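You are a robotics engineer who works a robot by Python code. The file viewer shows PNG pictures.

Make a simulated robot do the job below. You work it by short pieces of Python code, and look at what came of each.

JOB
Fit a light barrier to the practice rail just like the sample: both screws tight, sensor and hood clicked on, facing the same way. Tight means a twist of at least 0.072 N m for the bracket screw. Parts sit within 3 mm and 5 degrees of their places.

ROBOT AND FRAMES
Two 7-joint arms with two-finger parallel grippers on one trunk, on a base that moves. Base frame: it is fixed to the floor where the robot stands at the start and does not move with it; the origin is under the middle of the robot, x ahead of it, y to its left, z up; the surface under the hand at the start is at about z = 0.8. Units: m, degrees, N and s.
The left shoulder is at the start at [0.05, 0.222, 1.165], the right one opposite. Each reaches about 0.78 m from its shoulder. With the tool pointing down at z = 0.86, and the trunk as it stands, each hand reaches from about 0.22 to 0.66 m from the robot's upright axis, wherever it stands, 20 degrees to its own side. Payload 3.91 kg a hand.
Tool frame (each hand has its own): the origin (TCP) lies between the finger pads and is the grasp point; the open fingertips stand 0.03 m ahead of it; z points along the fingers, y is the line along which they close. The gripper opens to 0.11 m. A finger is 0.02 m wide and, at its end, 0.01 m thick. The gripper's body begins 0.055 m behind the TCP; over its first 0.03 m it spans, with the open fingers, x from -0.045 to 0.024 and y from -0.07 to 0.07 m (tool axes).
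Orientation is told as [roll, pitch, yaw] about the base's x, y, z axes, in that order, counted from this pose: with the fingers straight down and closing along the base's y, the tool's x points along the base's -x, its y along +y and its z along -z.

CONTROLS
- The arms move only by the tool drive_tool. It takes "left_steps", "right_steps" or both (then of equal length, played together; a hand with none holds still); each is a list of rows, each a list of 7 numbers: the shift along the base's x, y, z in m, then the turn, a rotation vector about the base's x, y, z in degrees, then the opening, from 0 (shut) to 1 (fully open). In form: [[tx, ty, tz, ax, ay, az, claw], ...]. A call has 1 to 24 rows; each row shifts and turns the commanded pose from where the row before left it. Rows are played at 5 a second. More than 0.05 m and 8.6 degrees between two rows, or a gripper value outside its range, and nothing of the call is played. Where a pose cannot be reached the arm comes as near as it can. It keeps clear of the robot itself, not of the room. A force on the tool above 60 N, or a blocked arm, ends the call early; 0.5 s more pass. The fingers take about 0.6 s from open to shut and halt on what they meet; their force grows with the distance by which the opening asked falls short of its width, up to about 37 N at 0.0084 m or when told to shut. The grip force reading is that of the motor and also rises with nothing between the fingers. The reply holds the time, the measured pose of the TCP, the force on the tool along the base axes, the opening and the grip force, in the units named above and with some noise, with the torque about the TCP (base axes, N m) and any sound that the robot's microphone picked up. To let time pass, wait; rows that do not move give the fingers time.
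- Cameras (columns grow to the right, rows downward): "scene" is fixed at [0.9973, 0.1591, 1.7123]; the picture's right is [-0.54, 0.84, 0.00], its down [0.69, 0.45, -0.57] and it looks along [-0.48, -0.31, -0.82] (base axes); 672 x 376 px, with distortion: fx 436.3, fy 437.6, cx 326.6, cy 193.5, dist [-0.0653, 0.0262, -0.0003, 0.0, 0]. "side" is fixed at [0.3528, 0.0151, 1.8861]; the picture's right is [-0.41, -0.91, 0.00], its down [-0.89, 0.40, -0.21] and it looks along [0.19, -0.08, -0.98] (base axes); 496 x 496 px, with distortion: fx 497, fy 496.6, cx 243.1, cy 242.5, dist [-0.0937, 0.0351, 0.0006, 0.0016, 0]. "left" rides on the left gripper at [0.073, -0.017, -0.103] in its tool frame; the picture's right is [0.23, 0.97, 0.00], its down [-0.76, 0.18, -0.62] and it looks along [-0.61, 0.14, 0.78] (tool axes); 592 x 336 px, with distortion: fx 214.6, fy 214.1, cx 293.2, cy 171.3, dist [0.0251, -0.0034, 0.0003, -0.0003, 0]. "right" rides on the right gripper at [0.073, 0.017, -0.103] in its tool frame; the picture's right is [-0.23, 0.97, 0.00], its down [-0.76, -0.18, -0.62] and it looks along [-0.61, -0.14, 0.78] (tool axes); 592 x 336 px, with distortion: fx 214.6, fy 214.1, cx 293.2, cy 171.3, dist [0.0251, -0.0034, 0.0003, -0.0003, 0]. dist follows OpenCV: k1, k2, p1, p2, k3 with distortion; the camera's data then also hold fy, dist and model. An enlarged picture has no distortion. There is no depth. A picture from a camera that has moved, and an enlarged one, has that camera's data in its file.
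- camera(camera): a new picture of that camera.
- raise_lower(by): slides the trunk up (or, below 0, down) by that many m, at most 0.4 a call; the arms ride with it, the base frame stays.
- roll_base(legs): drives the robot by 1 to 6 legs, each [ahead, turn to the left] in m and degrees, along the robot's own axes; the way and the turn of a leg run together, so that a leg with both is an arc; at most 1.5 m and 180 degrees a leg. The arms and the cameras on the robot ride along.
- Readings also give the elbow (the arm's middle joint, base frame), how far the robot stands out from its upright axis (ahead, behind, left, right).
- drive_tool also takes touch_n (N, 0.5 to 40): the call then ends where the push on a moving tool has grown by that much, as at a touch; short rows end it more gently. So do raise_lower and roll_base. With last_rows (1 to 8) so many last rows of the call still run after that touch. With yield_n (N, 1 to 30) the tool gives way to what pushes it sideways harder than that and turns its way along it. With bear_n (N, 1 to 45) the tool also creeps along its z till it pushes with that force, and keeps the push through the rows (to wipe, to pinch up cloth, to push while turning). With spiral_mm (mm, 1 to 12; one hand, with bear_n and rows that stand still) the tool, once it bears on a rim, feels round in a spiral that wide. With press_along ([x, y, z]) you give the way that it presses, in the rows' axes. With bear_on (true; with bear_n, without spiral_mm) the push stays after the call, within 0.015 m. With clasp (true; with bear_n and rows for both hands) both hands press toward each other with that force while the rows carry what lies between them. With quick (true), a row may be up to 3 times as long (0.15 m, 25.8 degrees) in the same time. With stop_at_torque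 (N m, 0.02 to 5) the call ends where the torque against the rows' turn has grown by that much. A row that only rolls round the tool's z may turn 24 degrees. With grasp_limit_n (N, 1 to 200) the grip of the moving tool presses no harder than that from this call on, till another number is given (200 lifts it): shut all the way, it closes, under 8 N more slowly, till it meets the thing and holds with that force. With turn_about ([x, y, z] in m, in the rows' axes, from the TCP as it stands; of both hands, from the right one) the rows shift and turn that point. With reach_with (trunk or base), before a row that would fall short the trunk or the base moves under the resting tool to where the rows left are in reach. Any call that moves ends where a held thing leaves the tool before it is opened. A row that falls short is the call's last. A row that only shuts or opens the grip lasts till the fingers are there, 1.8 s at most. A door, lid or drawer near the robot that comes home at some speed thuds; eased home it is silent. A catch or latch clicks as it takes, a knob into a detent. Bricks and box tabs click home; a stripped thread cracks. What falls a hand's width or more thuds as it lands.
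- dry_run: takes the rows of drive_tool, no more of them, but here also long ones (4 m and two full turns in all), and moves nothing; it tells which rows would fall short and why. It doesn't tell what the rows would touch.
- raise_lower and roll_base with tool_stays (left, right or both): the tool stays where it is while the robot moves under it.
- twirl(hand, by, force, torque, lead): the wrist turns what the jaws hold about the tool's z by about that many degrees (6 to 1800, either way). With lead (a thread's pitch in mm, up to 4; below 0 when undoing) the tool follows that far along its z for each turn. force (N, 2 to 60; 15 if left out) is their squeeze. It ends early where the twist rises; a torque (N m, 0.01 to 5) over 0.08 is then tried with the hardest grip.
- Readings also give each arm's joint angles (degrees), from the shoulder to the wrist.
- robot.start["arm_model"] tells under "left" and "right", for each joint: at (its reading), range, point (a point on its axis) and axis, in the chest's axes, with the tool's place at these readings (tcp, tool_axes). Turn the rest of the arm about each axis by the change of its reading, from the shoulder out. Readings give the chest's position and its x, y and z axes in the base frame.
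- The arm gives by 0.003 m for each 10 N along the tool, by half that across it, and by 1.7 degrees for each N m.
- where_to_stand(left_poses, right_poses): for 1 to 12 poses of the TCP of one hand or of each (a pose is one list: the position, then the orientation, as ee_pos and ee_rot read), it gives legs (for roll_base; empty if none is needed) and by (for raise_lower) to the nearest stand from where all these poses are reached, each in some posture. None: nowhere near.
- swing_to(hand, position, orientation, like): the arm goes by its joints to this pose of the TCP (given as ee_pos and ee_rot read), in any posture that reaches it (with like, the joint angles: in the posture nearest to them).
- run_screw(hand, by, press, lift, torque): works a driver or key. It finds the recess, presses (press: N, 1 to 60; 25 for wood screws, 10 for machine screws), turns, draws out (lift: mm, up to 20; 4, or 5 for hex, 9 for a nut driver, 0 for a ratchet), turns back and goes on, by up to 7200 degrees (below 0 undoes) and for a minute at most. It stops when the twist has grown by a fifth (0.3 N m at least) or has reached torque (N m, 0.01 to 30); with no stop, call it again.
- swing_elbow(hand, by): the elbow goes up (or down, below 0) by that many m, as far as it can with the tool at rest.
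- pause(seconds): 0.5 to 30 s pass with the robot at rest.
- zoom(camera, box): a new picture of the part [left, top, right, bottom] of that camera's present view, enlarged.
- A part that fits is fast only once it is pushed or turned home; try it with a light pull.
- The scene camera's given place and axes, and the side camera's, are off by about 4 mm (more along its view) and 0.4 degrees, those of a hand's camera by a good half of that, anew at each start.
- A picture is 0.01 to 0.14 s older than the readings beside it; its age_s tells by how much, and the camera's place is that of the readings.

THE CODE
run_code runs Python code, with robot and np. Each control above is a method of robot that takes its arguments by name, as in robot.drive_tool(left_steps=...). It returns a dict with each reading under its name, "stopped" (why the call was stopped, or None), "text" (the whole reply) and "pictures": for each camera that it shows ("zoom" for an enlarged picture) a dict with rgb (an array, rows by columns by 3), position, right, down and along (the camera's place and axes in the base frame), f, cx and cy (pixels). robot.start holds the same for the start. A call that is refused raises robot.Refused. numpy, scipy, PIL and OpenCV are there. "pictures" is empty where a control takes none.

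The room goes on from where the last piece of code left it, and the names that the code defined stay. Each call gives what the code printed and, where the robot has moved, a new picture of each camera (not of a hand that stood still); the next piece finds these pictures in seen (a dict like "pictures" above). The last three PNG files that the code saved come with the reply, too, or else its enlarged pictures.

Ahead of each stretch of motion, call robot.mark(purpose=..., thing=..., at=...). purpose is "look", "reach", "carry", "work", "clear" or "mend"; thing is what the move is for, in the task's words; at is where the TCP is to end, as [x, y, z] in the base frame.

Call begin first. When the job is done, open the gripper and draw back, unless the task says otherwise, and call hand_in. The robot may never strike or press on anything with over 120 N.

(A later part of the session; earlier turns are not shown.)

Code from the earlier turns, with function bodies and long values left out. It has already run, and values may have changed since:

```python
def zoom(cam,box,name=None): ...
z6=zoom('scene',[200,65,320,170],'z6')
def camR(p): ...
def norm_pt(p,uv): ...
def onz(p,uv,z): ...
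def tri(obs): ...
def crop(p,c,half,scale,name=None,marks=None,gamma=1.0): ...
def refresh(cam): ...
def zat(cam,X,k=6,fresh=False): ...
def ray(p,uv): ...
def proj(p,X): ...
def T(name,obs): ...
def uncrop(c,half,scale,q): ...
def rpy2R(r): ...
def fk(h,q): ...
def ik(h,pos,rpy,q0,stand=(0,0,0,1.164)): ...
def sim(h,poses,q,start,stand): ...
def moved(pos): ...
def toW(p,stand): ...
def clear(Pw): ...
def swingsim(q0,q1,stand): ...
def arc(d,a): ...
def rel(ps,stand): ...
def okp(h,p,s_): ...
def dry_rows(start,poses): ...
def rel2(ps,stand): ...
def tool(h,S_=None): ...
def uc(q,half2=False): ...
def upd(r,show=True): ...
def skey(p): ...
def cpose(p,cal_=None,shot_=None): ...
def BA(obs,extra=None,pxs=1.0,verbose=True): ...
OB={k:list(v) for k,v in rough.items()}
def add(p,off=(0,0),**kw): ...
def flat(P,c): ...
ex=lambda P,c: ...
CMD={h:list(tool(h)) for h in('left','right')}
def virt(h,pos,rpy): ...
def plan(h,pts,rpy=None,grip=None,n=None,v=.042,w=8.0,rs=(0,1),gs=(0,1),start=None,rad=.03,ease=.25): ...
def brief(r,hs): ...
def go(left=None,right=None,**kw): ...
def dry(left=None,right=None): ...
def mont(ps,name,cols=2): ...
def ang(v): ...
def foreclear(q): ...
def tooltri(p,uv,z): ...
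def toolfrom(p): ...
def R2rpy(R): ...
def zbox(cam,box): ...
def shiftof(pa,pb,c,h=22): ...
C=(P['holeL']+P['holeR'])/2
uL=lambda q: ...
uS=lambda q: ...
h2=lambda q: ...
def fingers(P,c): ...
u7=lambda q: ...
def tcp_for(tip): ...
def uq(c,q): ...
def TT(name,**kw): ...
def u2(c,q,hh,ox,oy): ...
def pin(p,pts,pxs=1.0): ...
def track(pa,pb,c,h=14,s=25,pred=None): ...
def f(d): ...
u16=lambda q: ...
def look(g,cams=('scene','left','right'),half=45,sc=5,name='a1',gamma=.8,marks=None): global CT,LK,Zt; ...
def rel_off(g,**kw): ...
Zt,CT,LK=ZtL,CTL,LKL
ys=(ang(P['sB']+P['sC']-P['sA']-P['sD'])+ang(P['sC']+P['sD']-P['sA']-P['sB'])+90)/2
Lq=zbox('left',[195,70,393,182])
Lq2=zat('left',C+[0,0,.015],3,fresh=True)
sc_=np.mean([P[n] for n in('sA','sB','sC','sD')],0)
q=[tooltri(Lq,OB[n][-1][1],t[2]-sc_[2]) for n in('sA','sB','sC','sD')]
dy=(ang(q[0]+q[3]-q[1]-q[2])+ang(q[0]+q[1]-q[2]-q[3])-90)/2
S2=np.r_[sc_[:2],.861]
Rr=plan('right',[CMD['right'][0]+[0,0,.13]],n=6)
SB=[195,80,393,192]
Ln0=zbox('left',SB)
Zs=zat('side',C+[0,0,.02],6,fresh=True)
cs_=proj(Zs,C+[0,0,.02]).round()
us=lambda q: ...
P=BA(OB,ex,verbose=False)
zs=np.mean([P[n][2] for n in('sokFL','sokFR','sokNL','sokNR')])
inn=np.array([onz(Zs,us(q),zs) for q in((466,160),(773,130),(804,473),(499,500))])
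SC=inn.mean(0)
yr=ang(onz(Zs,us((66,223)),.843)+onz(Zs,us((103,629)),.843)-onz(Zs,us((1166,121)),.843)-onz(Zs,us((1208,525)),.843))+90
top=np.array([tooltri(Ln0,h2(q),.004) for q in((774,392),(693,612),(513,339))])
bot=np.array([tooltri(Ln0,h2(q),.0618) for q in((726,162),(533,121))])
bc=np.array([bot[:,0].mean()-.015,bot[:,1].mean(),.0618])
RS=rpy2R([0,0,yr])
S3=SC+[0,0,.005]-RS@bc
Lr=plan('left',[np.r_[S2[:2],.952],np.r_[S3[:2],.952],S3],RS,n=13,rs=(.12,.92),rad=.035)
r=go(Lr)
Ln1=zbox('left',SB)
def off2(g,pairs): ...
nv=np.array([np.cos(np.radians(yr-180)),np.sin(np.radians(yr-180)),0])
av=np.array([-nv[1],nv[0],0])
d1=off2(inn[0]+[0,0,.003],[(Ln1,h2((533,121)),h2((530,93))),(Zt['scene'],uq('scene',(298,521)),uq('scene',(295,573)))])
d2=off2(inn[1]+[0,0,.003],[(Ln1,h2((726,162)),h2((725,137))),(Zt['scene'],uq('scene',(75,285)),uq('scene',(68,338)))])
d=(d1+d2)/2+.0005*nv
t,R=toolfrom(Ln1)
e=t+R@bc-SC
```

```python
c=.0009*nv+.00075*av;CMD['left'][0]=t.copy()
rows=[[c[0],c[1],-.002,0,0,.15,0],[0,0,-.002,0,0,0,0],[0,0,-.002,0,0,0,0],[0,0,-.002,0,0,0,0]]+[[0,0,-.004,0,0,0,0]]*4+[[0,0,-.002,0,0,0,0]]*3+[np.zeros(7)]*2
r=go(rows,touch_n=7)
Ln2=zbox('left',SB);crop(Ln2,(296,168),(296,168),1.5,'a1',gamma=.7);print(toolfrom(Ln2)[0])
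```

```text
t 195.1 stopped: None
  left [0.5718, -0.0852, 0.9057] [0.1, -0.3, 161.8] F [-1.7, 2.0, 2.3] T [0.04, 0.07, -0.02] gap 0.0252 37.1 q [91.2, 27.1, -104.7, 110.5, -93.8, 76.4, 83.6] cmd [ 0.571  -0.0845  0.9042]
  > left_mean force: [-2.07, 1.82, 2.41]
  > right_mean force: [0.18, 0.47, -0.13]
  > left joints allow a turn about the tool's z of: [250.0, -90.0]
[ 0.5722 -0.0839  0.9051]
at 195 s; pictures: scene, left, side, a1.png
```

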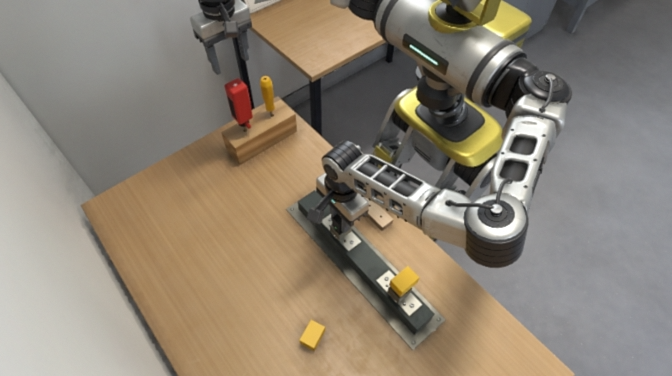

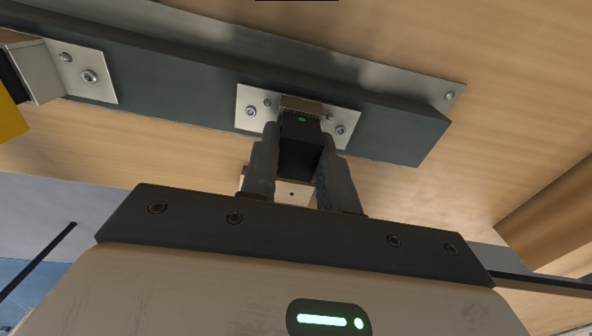

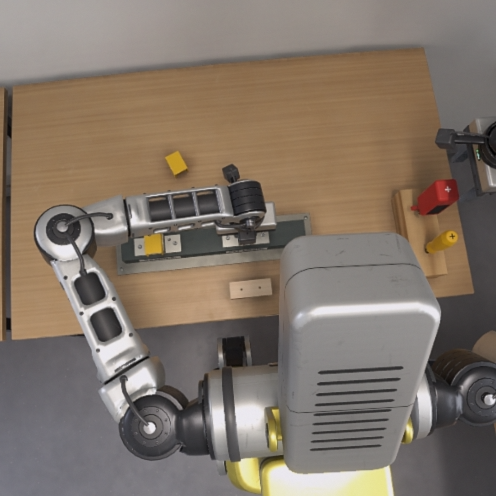

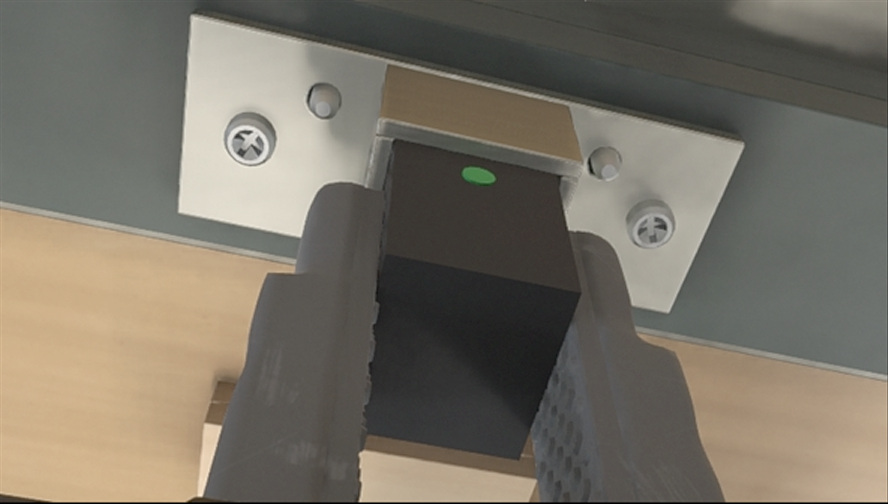

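```python
robot.mark(purpose='work',thing='sensor',at=[.5705,-.084,.904])
r=go([[-.0005,.00045,-.001,0,0,0,0]]+[[0,0,-.001,0,0,0,0]]*4+[np.zeros(7)]*2)
Ln3=zbox('left',SB);crop(Ln3,(296,168),(296,168),1.5,'a1',gamma=.7);print(toolfrom(Ln3)[0])
```

```text
t 196.6 stopped: None
  left [0.5709, -0.0849, 0.9035] [0.2, -0.2, 161.7] F [-3.7, 1.4, 11.1] T [0.11, 0.14, 0.0] gap 0.0252 36.6 q [91.0, 27.1, -104.8, 110.6, -94.0, 76.2, 83.7] cmd [ 0.5705 -0.084   0.8992]
  > left_mean force: [-2.91, 1.24, 11.74]
  > right_mean force: [-0.15, 0.22, 0.35]
  > left joints allow a turn about the tool's z of: [250.0, -90.0]
  > heard: snap
[ 0.5714 -0.0841  0.905 ]
at 197 s; pictures: scene, side, a1.png
```

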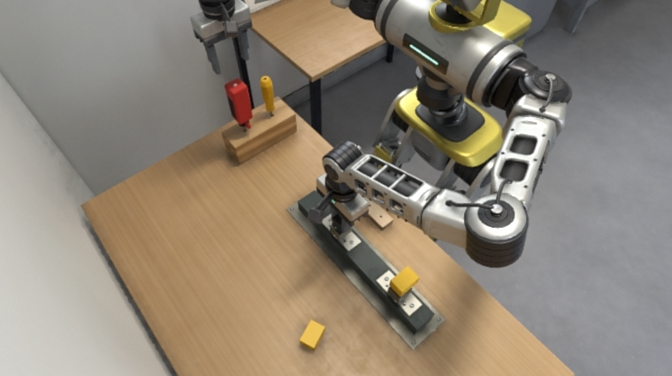

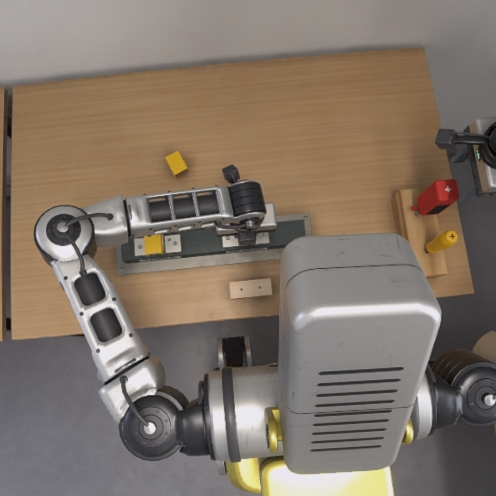

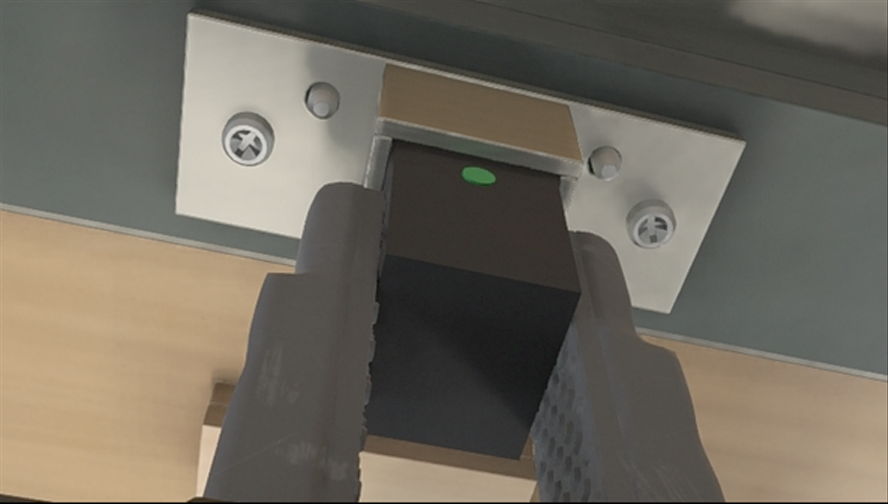

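```python
r=go([[-.0005,.0002,.002,0,0,0,0],[-.0002,.0001,.0015,0,0,0,0],[0,0,.0012,0,0,0,0]]+[np.zeros(7)]*3)
Ln4=zbox('left',SB);print([track(Ln3,Ln4,c,12)[0]-c for c in((165,93),(433,149),(120,140))])
```

```text
t 197.9 stopped: None
  left [0.5708, -0.0849, 0.9036] [0.1, 0.1, 161.8] F [0.7, -2.8, 1.6] T [0.03, 0.06, -0.02] gap 0.0252 36.4 q [91.1, 27.2, -104.7, 110.9, -94.2, 76.2, 83.9] cmd [ 0.5698 -0.0837  0.9039]
  > left_mean force: [1.04, -2.27, 1.91]
  > right_mean force: [-0.03, 0.11, 0.01]
  > left joints allow a turn about the tool's z of: [250.0, -90.0]
[array([0., 0.]), array([0., 0.]), array([0., 0.])]
at 198 s; pictures: scene, side, 460_zoom.png
```

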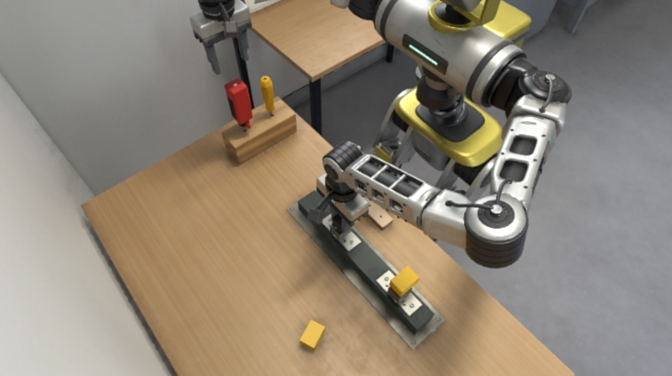

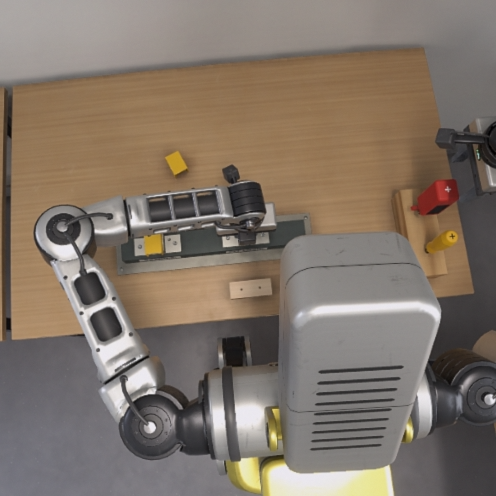

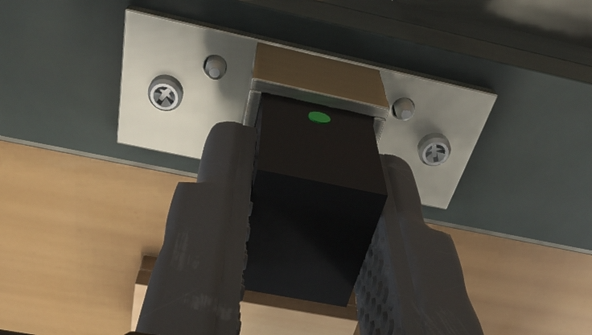

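```python
r=go([[.0001,-.0002,.0013,0,0,0,0],[0,0,.0012,0,0,0,0]]+[np.zeros(7)]*3)
Ln4=zbox('left',SB);print([track(Ln3,Ln4,c,12)[0]-c for c in((165,93),(433,149),(120,140))])
for n in('hA','hB','hC','hD','shFR','shFL','shNL','shNR','smpNR','smpFR','smpNL'):print(n,P[n])
smc=(P['smpFR']+P['smpNL'])/2;shc=np.mean([P[n] for n in('shFR','shFL','shNL','shNR')],0);print((shc-smc)@nv,(shc-smc)@av,shc[2])
```

```text
t 199.0 stopped: None
  left [0.5709, -0.0849, 0.9036] [0.1, 0.0, 161.8] F [-0.7, -1.0, -6.2] T [-0.05, -0.04, 0.0] gap 0.0252 37.3 q [91.1, 27.2, -104.7, 110.9, -94.1, 76.3, 83.9] cmd [ 0.5699 -0.0839  0.9064]
  > left_mean force: [-0.17, -1.17, -5.81]
  > right_mean force: [-0.25, 0.08, -0.24]
  > left joints allow a turn about the tool's z of: [250.0, -90.0]
[array([0., 0.]), array([0., 0.]), array([0., 0.])]
hA [ 0.7724 -0.0303  0.8235]
hB [0.7695 0.003  0.8235]
hC [0.8177 0.0069 0.8236]
hD [ 0.8207 -0.0262  0.8235]
shFR [0.6413 0.075  0.9047]
shFL [0.6514 0.1062 0.9053]
shNL [0.6057 0.1213 0.9046]
shNR [0.5956 0.0903 0.904 ]
smpNR [0.596  0.0548 0.8429]
smpFR [0.6319 0.0434 0.8429]
smpNL [0.6269 0.1497 0.8429]
-0.006139868672957864 -0.00028712815712547506 0.9046744717864108
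at 199 s; pictures: scene, side, 463_zoom.png
```

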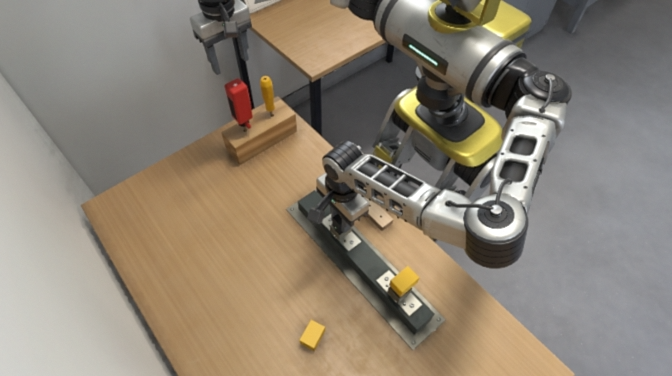

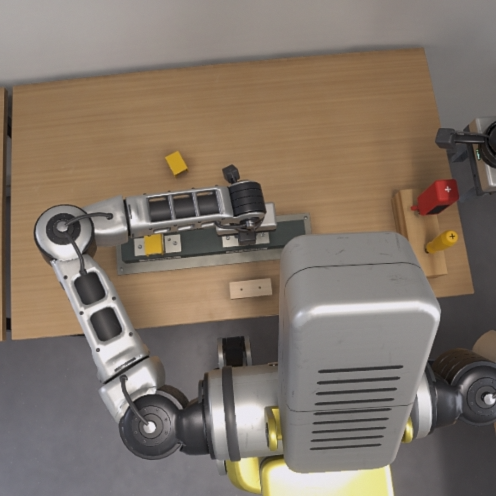

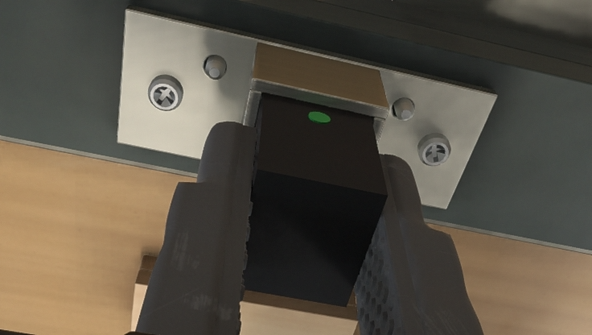

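```python
hc=np.mean([P[n] for n in('hA','hB','hC','hD')],0);yh=(ang(P['hC']+P['hD']-P['hA']-P['hB'])+ang(P['hB']+P['hC']-P['hA']-P['hD'])-90)/2;print(hc,yh)
hv=np.array([np.cos(np.radians(yh)),np.sin(np.radians(yh)),0]);K1=np.r_[(hc+.0061*hv)[:2],.834]
robot.mark(purpose='clear',thing='sensor',at=[.571,-.0845,.945])
r=go([[0,0,-.0018,0,0,0,0],[0,0,0,0,0,0,.38]])
CMD['left'][0]=np.array([.571,-.0845,.9042])
Lr=plan('left',[[.571,-.0845,.955],K1+[-.0,0,.085],K1],[0,0,yh+180],grip=.48,n=12,rs=(.25,.75),gs=(.1,.5),rad=.03,ease=.2);print(CMD['left'][0]+np.cumsum(Lr[:,:3],0),np.linalg.norm(Lr[:,:3],axis=1).max());dry(Lr)
```

```text
[ 0.7951 -0.0117  0.8235] 4.951131193386324
t 199.7 stopped: None
  left [0.5711, -0.0852, 0.9039] [0.1, 0.0, 161.8] F [-0.4, 0.2, 0.2] T [0.04, -0.02, -0.02] gap 0.0422 0.0 q [91.1, 27.2, -104.7, 110.8, -94.1, 76.3, 83.8] cmd [ 0.5699 -0.0839  0.9046]
  > left joints allow a turn about the tool's z of: [250.0, -90.0]
[[ 0.571  -0.0845  0.9182]
 [ 0.5757 -0.083   0.9453]
 [ 0.6067 -0.0731  0.9494]
 [ 0.639  -0.0628  0.9444]
 [ 0.6712 -0.0525  0.9393]
 [ 0.7035 -0.0423  0.9343]
 [ 0.7358 -0.032   0.9292]
 [ 0.768  -0.0217  0.9242]
 [ 0.7962 -0.0127  0.9095]
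 [ 0.8012 -0.0111  0.8762]
 [ 0.8012 -0.0111  0.848 ]
 [ 0.8012 -0.0111  0.834 ]] 0.03423817563033677
every row is in reach
at 200 s; pictures: scene, left, side
```

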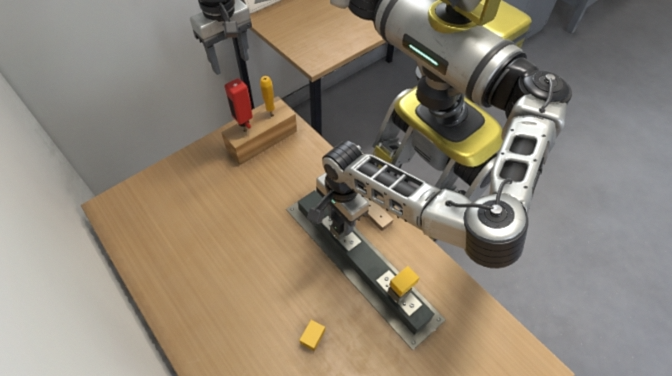

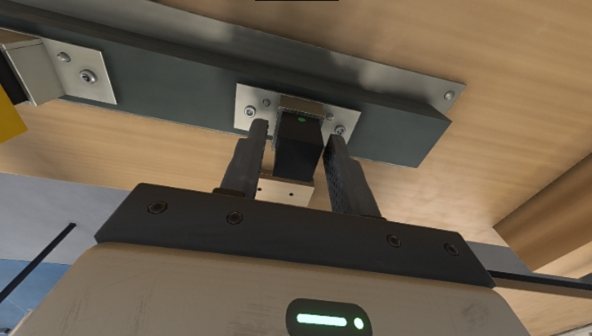

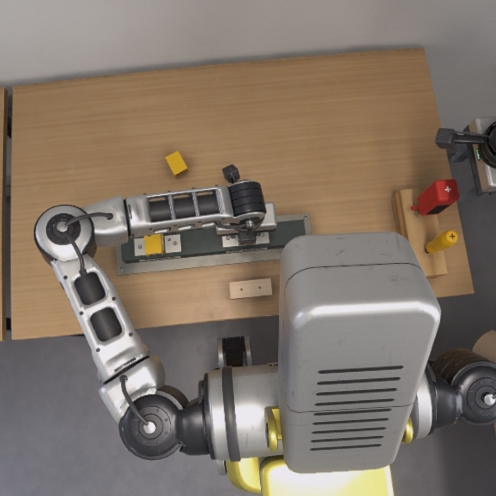

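```python
Ln5=zbox('left',SB)
robot.mark(purpose='reach',thing='hood',at=K1.tolist())
r=go(Lr);assert r['stopped'] is None and abs(r['left_contact_force'][2])<3
r=go([[0,0,0,0,0,0,.33],[0,0,0,0,0,0,.24],[0,0,0,0,0,0,.24]])
Lh0=zbox('left',[195,90,393,202]);crop(Lh0,(296,168),(296,168),2,'a1',marks=[proj(Lh0,P[n]) for n in('hA','hB','hC','hD')])
look(SC+[0,0,.03],cams=('scene','side'),half=70,sc=5,name='a2',gamma=.6)
```

```text
t 202.6 stopped: None
  left [0.8025, -0.0093, 0.8361] [0.2, -0.3, -175.1] F [0.9, -0.1, -1.0] T [-0.01, 0.02, 0.0] gap 0.053 0.0 q [80.9, 25.0, -102.8, 55.2, -87.0, 71.7, 53.5] cmd [ 0.8012 -0.0111  0.834 ]
  > left joints allow a turn about the tool's z of: [220.0, -120.0]
t 203.7 stopped: None
  left [0.8023, -0.0094, 0.8358] [0.1, 0.0, -175.0] F [0.8, -0.5, 0.7] T [0.01, -0.02, -0.01] gap 0.0323 25.6 q [80.9, 25.0, -102.9, 55.5, -87.3, 71.5, 53.9] cmd [ 0.8012 -0.0111  0.834 ]
  > left_mean force: [0.08, -0.03, 0.07]
  > right_mean force: [0.1, 0.06, 0.19]
  > left joints allow a turn about the tool's z of: [220.0, -120.0]
a2 cell 700 700
at 204 s; pictures: scene, left, side, a1.png, a2.png
```

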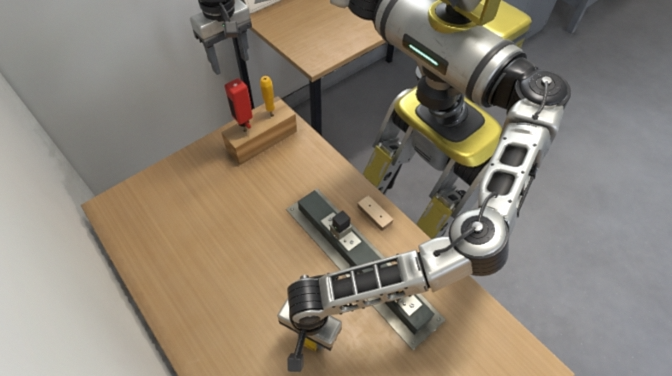

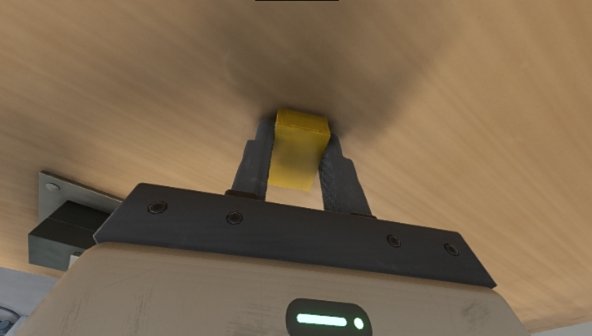

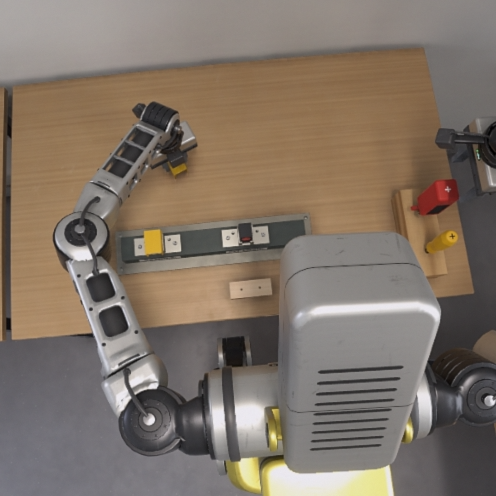

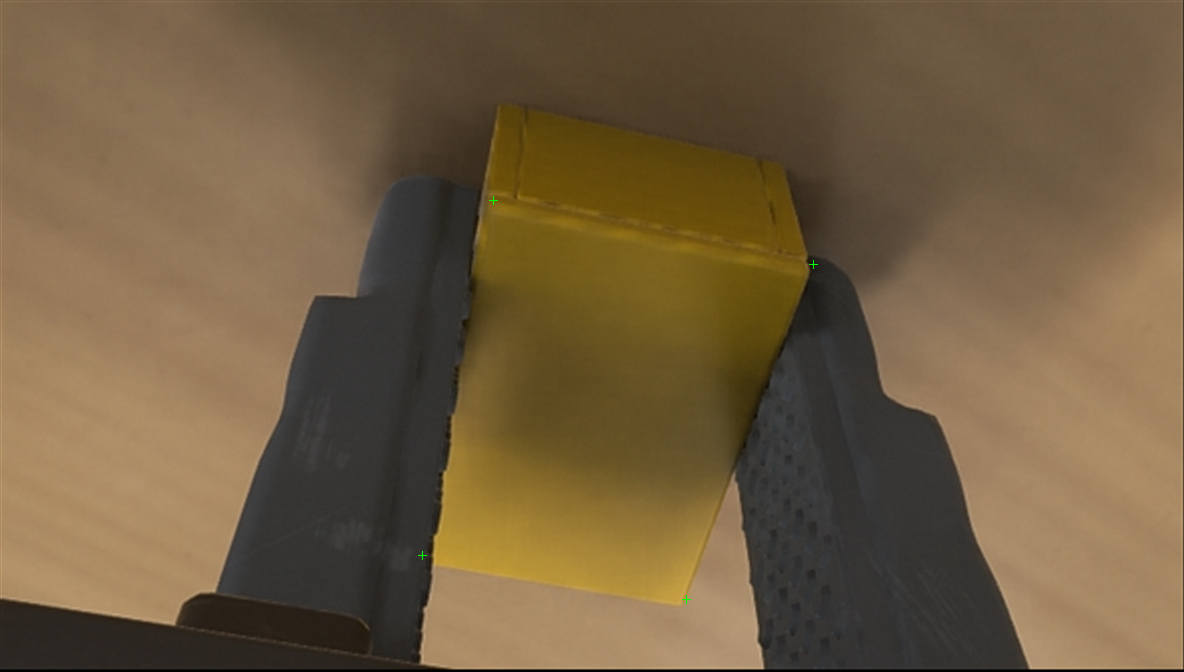

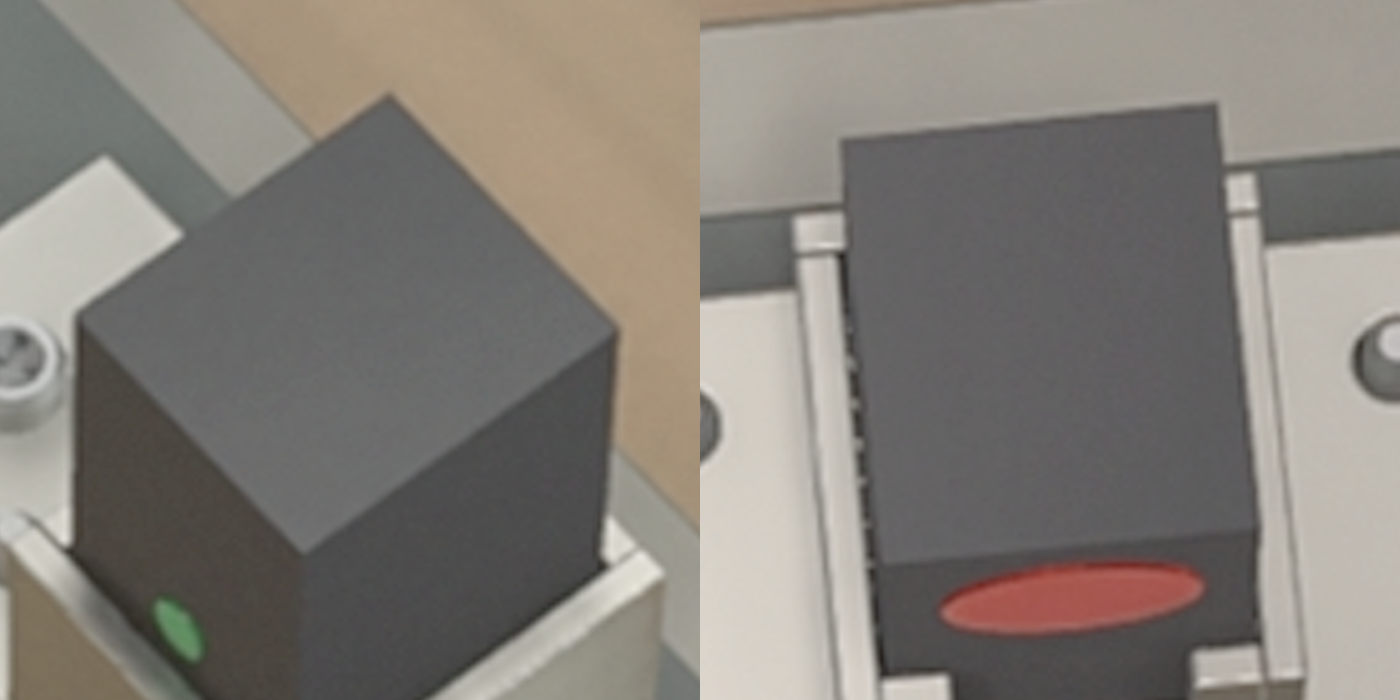

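```python
for n,a,b in(('tFL',(303,555),(841,141)),('tFR',(79,316),(1217,102)),('tNR',(390,94),(1256,525)),('tNL',(620,329),(879,566))):
    add(Zt['scene'],**{n:uq('scene',a)});add(Zt['side'],**{n:uq('side',b)});P[n]=T(n,OB[n])
TC=np.mean([P[n] for n in('tFL','tFR','tNR','tNL')],0);print(TC)
t,R=toolfrom(Lh0);print(t)
zt_=.8347
tb=np.array([tooltri(Lh0,h2(q),zt_-.8235) for q in((489,205),(809,270),(684,605))]);bb=np.array([tooltri(Lh0,h2(q),zt_-.7992) for q in((497,102),(785,165),(526,108),(757,159))]);print(tb,bb)
hx=(tb[:2,0].mean()+bb[:2,0].mean())/2;HC=np.array([hx-.0184,0,zt_-.7992]);print(HC)
RS=rpy2R([0,0,161.75]);K2=TC+[0,0,.004]-RS@HC;print(K2)
CMD['left'][0]=(CMD['left'][0]+t)/2
Lr=plan('left',[np.r_[K1[:2],.90],[.66,-.056,.957],np.r_[K2[:2],.957],K2],RS,n=14,rs=(.15,.85),rad=.03);print(CMD['left'][0]+np.cumsum(Lr[:,:3],0));dry(Lr)
robot.mark(purpose='carry',thing='hood',at=[K2[0],K2[1],.915])
r=go(Lr)
HB=[195,80,393,192];Lh1=zbox('left',HB);crop(Lh1,(296,168),(296,168),2,'a1',gamma=.7)
look(TC,cams=('scene',),half=70,sc=6,name='a3',gamma=.6)
```

```text
tFL [ 0.5885 -0.0765  0.9014] [0.21, 0.21]
tFR [ 0.5805 -0.1009  0.9017] [0.02, 0.02]
tNR [ 0.5522 -0.0915  0.9022] [0.27, 0.27]
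tNL [ 0.5601 -0.0669  0.9017] [0.32, 0.32]
[ 0.5703 -0.0839  0.9018]
[ 0.8016 -0.0107  0.8354]
[[ 0.0173 -0.0165  0.0112]
 [ 0.0175  0.0167  0.0112]
 [-0.031   0.0169  0.0112]] [[ 0.0178 -0.0172  0.0355]
 [ 0.0179  0.0169  0.0355]
 [ 0.0179 -0.0139  0.0355]
 [ 0.0179  0.0135  0.0355]]
[-0.0008  0.      0.0355]
[ 0.5711 -0.0842  0.9413]
[[ 0.8013 -0.0109  0.844 ]
 [ 0.8013 -0.011   0.8612]
 [ 0.7989 -0.0118  0.8858]
 [ 0.7829 -0.0169  0.9065]
 [ 0.759  -0.0245  0.917 ]
 [ 0.7348 -0.0322  0.9268]
 [ 0.7106 -0.0399  0.9366]
 [ 0.6864 -0.0476  0.9463]
 [ 0.6615 -0.0555  0.9539]
 [ 0.6357 -0.0637  0.9569]
 [ 0.6098 -0.0719  0.957 ]
 [ 0.5861 -0.0794  0.9564]
 [ 0.5713 -0.0841  0.9506]
 [ 0.5711 -0.0842  0.9413]]
every row is in reach
t 207.0 stopped: None
  left [0.5712, -0.0829, 0.9415] [-0.1, 0.0, 161.9] F [0.1, -0.1, 0.5] T [0.0, 0.02, 0.02] gap 0.0323 25.7 q [95.1, 28.2, -101.7, 112.5, -89.4, 79.8, 83.8] cmd [ 0.5711 -0.0842  0.9413]
  > left joints allow a turn about the tool's z of: [250.0, -90.0]
a3 cell 840 840
at 207 s; pictures: scene, left, side, a1.png, a3.png
```

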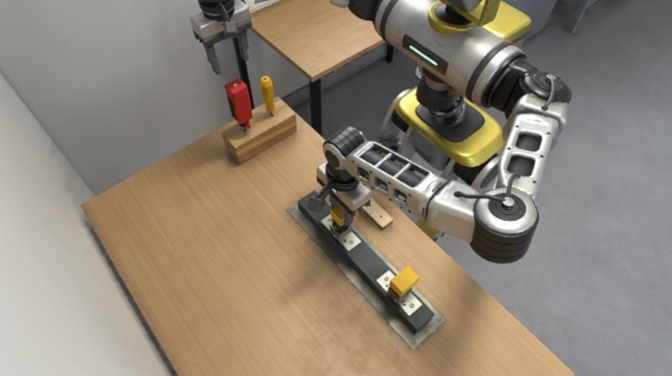

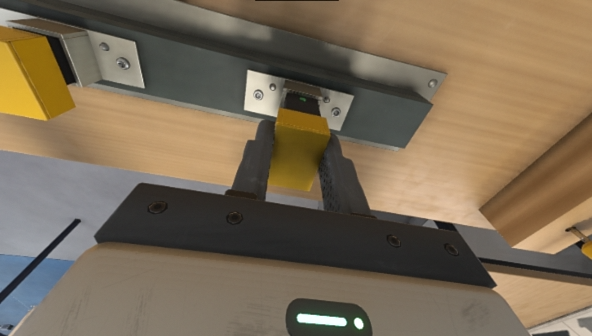

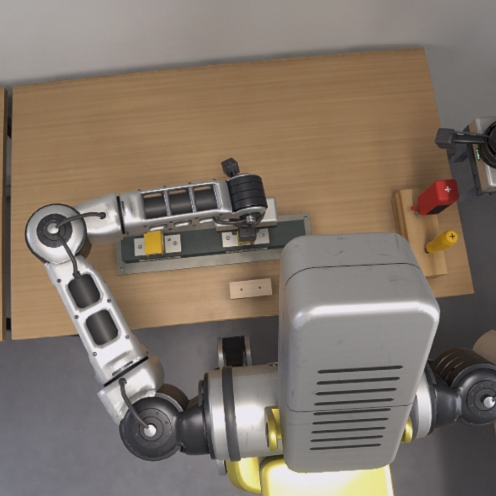

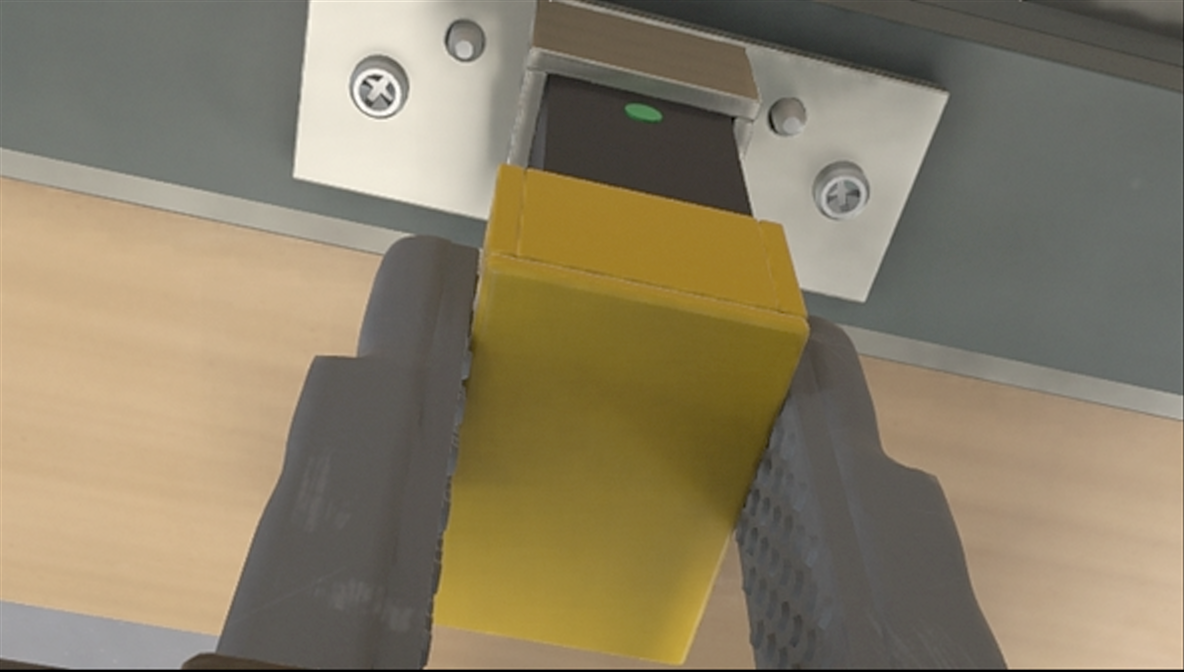

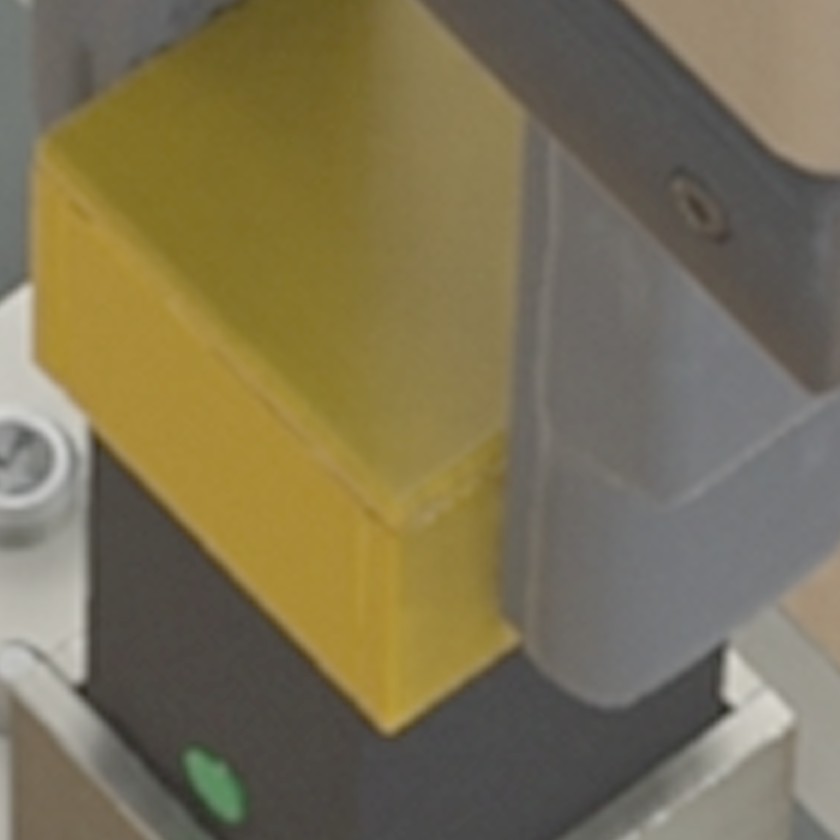

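```python
pin(Lh1,[(Lh1,h2(q),P[n]) for n,q in(('sokFL',(530,48)),('sokFR',(760,101)),('eC4',(294,177)),('eC1',(865,302)),('eC2',(949,92)),('pinL',(464,47)),('pinR',(792,122)))])
t,R=toolfrom(Lh1);print(t,R2rpy(R));e=t+R@HC-TC;print(e@nv,e@av,e[2])
c1=T('bL',[(Lh1,h2((498,163))),(Zt['scene'],uq('scene',(388,738)))]);c2=T('bR',[(Lh1,h2((784,224))),(Zt['scene'],uq('scene',(31,358)))])
c3=T('tL',[(Lh1,h2((487,263))),(Zt['scene'],uq('scene',(396,512)))]);c4=T('tR',[(Lh1,h2((809,328))),(Zt['scene'],uq('scene',(33,141)))])
for m in((c1+c2)/2,(c3+c4)/2): e=m-TC;print(e@nv,e@av,e[2])
# lateral place of the sensor's back edges as seen from the hand
def onplane(p,uv,X,n_): o,d=ray(p,uv);return o+d*((X-o)@n_)/(d@n_)
bk=TC+.015*nv
print([(onplane(Lh1,h2(q),bk,nv)-TC)@av for q in((543,168),(751,215))],[(onplane(Zt['scene'],uq('scene',q),bk,nv)-TC)@av for q in((360,760),(90,440))])
```

```text
[ 0.5697 -0.0826  0.9409] [ -0.0511   0.0536 161.8012]
-0.0017189941009530633 0.0011040284136764238 0.0035982299850263466
bL [ 0.5929 -0.0722  0.9072] [0.26, 0.26]
bR [ 0.5832 -0.1038  0.9088] [0.01, 0.01]
tL [ 0.5928 -0.0726  0.9325] [0.02, 0.02]
tR [ 0.5841 -0.1032  0.9347] [0.1, 0.1]
0.018092609452949573 0.0017633163838650624 0.006250487680386163
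0.018460825260287538 0.0019884142445557927 0.03184214080027936
[np.float64(0.012836324655568495), np.float64(-0.012812458702620176)] [np.float64(0.012553565782107177), np.float64(-0.013254134789923213)]
at 207 s; pictures: none, as the robot has not moved
```

```python
c=.0018*nv-.0013*av;CMD['left'][0]=t.copy();g_=.24
rows=[[c[0],c[1],-.001,0,0,0,g_],[0,0,-.0015,0,0,0,g_],[0,0,-.002,0,0,0,g_],[0,0,-.0025,0,0,0,g_]]+[[0,0,-.004,0,0,0,g_]]*3+[[0,0,-.002,0,0,0,g_]]*3+[[0,0,0,0,0,0,g_]]*2
r=go(rows,touch_n=6)
Lh2=zbox('left',HB);crop(Lh2,(296,168),(296,168),2,'a1',gamma=.7);print(toolfrom(Lh2)[0])
look(TC,cams=('scene',),half=70,sc=6,name='a3',gamma=.6)
```

```text
t 209.5 stopped: None
  left [0.5717, -0.0858, 0.9164] [-0.1, -0.1, 161.9] F [-0.8, 0.0, 0.2] T [0.01, 0.02, 0.03] gap 0.0323 25.8 q [93.6, 27.0, -104.7, 111.1, -91.8, 76.7, 83.8] cmd [ 0.571  -0.0844  0.9159]
  > left_mean force: [-0.94, 0.47, 0.26]
  > right_mean force: [0.19, 0.5, -0.41]
  > left joints allow a turn about the tool's z of: [250.0, -90.0]
[ 0.5709 -0.0844  0.9158]
a3 cell 840 840
at 210 s; pictures: scene, left, side, a1.png, a3.png
```

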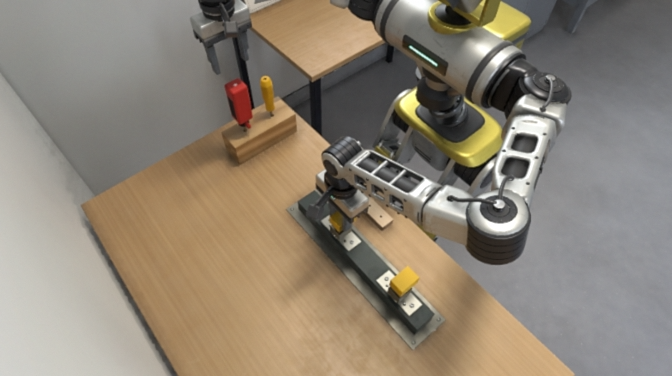

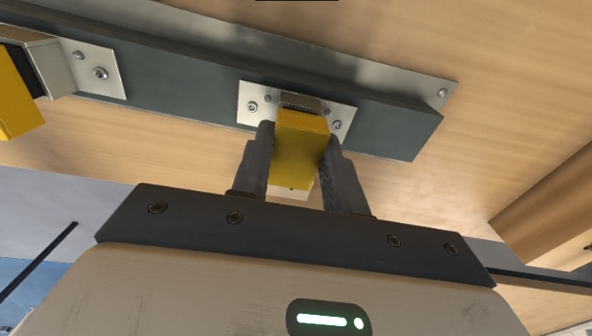

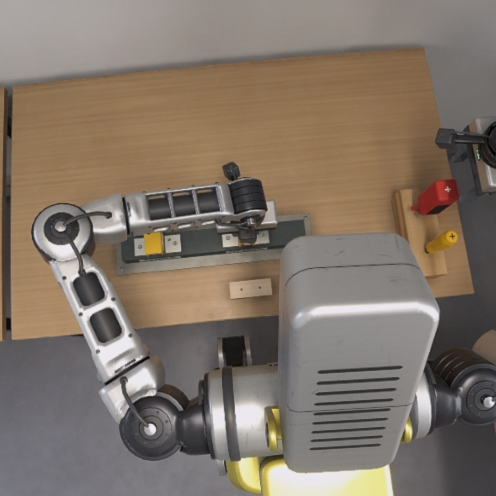

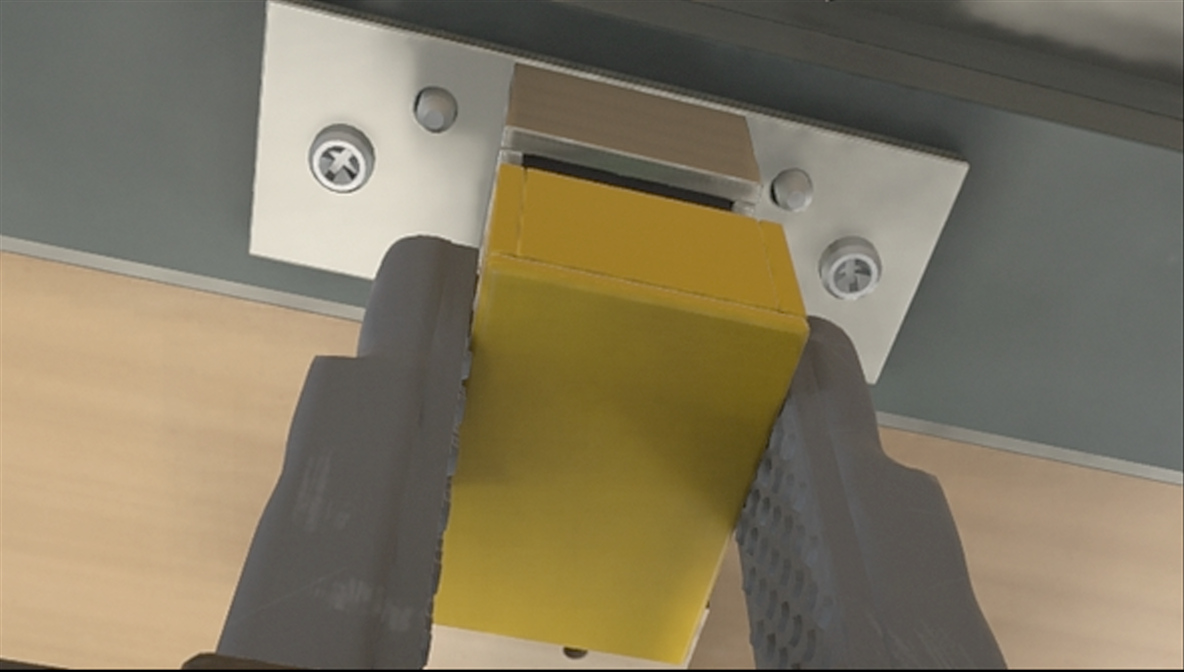

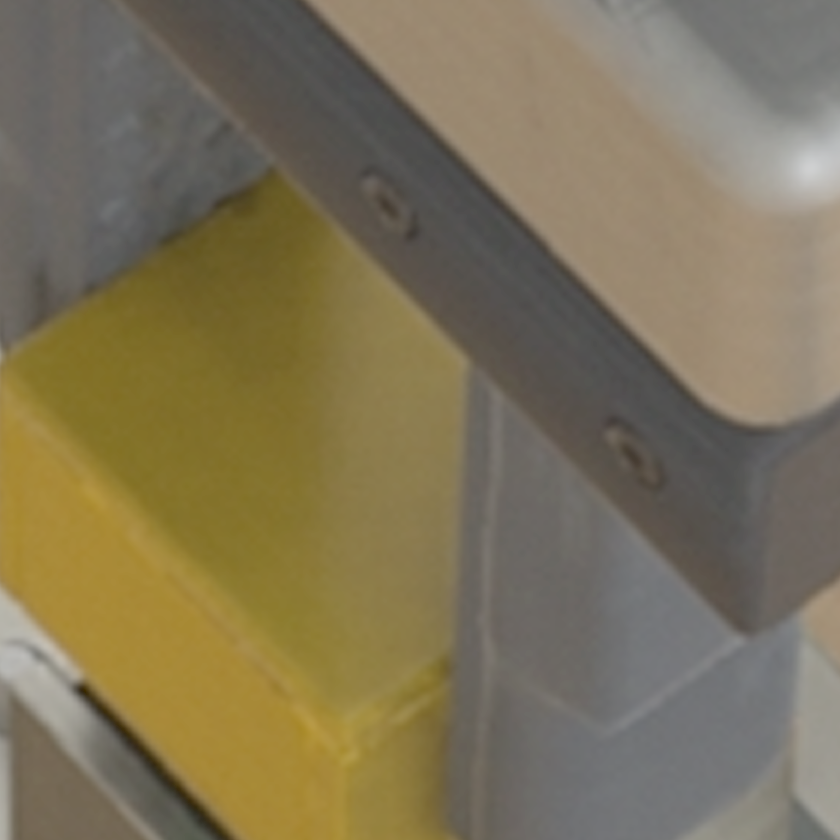

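```python
robot.mark(purpose='work',thing='hood',at=[.571,-.0844,.914])
hold=[0,0,0,0,0,0,g_]
r=go([[-.00015,.0001,-.001,0,0,0,g_]]+[[0,0,-.001,0,0,0,g_]]*5+[hold]*2)
Lh3=zbox('left',HB);print([shiftof(Lh2,Lh3,c,12) for c in((250,86),(400,160))],toolfrom(Lh3)[0])
```

```text
t 211.2 stopped: None
  left [0.5705, -0.0853, 0.9152] [-0.1, -0.1, 161.9] F [-1.4, 4.0, 12.8] T [0.04, 0.12, -0.03] gap 0.0323 26.0 q [93.3, 27.0, -104.8, 111.0, -91.9, 76.7, 83.7] cmd [ 0.5709 -0.0843  0.9099]
  > left_mean force: [-1.49, 3.33, 11.67]
  > right_mean force: [-0.08, 0.2, -0.19]
  > left joints allow a turn about the tool's z of: [250.0, -90.0]
  > heard: snap
[(1, 0, 0.67), (0, 0, 1.0)] [ 0.5716 -0.0846  0.9152]
at 211 s; pictures: scene, side, 489_zoom.png
```

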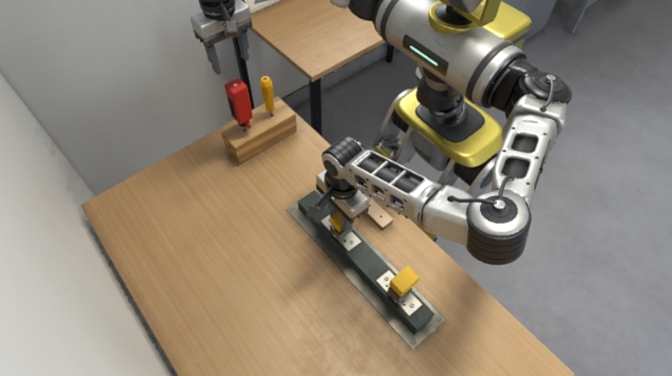

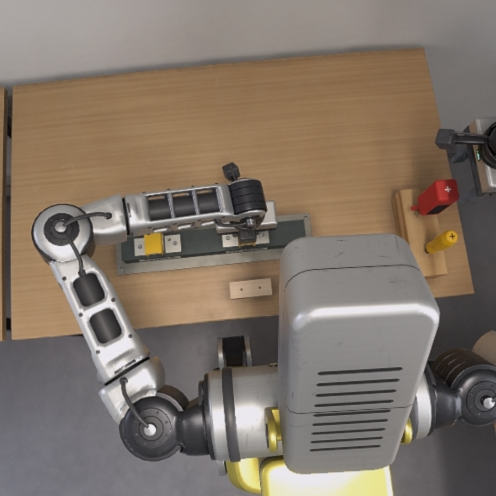

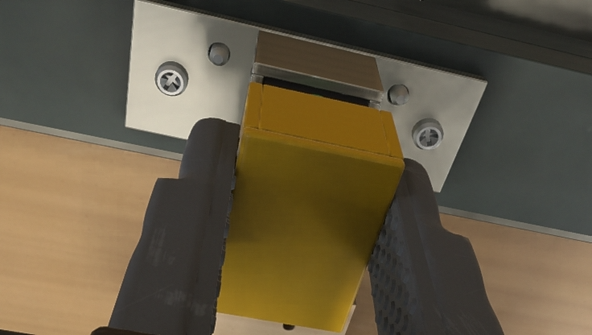

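```python
r=go([[0,0,.003,0,0,0,g_],[0,0,.0022,0,0,0,g_],[0,0,.0013,0,0,0,g_]]+[hold]*3)
Lh4=zbox('left',HB);print([track(Lh3,Lh4,c,12)[0]-c for c in((171,79),(428,134),(128,124),(396,160))])
```

```text
t 212.5 stopped: None
  left [0.5706, -0.0853, 0.9153] [0.0, -0.2, 161.9] F [-1.8, 1.1, -5.8] T [-0.02, 0.04, 0.01] gap 0.0323 26.1 q [93.4, 27.1, -104.7, 111.2, -91.9, 76.7, 83.8] cmd [ 0.5709 -0.0843  0.9164]
  > left_mean force: [-2.13, 1.38, -4.79]
  > right_mean force: [-0.15, 0.1, -0.15]
  > left joints allow a turn about the tool's z of: [250.0, -90.0]
[array([0., 0.]), array([ 0.  , -0.25]), array([0., 0.]), array([0., 0.])]
at 213 s; pictures: scene, side, 492_zoom.png
```

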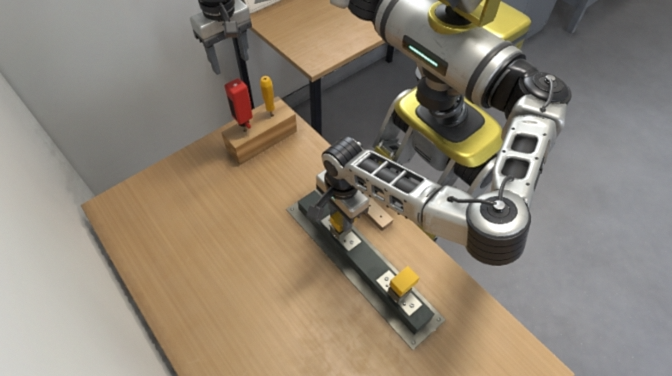

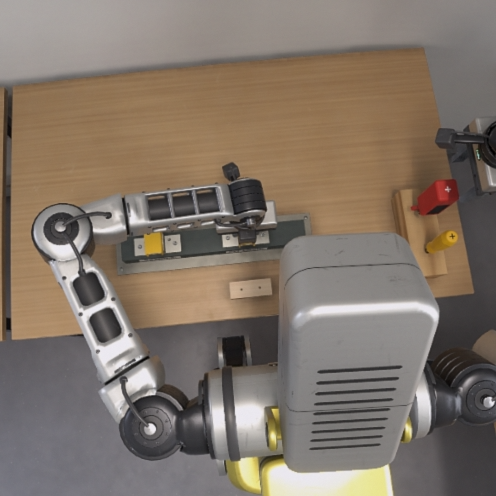

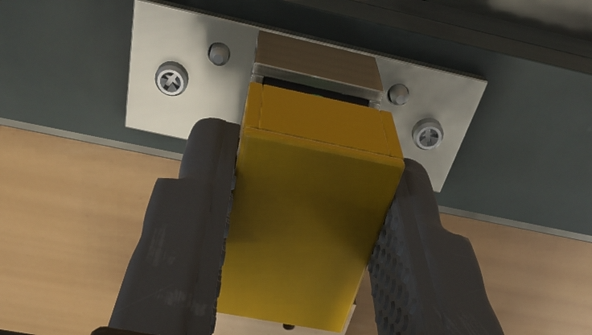

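```python
E=np.array([.62,.17,1.06])
robot.mark(purpose='clear',thing='hood',at=E.tolist())
r=go([[-.0003,.0002,-.0014,0,0,0,g_],[0,0,0,0,0,0,.5]])
Lr=plan('left',[CMD['left'][0]+[0,0,.09],E],grip=1.,n=11,gs=(0,.6),rad=.04);dry(Lr)
r=go(Lr)
ims=[];FZ={}
for c in('scene','side'):
    refresh(c)
    for n,X in(('fit',np.r_[C[:2],.875]),('smp',np.r_[smc[:2],.875])):
        p=zat(c,X,6);FZ[c,n]=(p,proj(p,X).round());ims.append(crop(p,FZ[c,n][1],(165,150),2))
mont(ims,'a1',2)
d1=zat('scene',[.43,-.43,.93],3.2);mont([z6,d1],'a2')
```

```text
t 213.2 stopped: None
  left [0.5719, -0.0852, 0.9149] [0.1, -0.2, 161.9] F [0.1, -0.7, 1.0] T [0.0, -0.04, 0.02] gap 0.0547 0.1 q [93.4, 27.0, -104.6, 111.0, -91.8, 76.7, 83.7] cmd [ 0.5706 -0.0841  0.915 ]
  > left joints allow a turn about the tool's z of: [250.0, -90.0]
every row is in reach
t 215.8 stopped: None
  left [0.6207, 0.1695, 1.0616] [0.3, 0.1, 161.8] F [-0.2, 0.0, 0.3] T [0.01, -0.03, 0.02] gap 0.1096 0.0 q [108.3, 77.6, -92.0, 121.8, -78.0, 101.2, 45.2] cmd [0.62 0.17 1.06]
  > left joints allow a turn about the tool's z of: [210.0, -120.0]
a1 cell 660 600
a2 cell 672 378
at 216 s; pictures: scene, left, side, a1.png, a2.png
```

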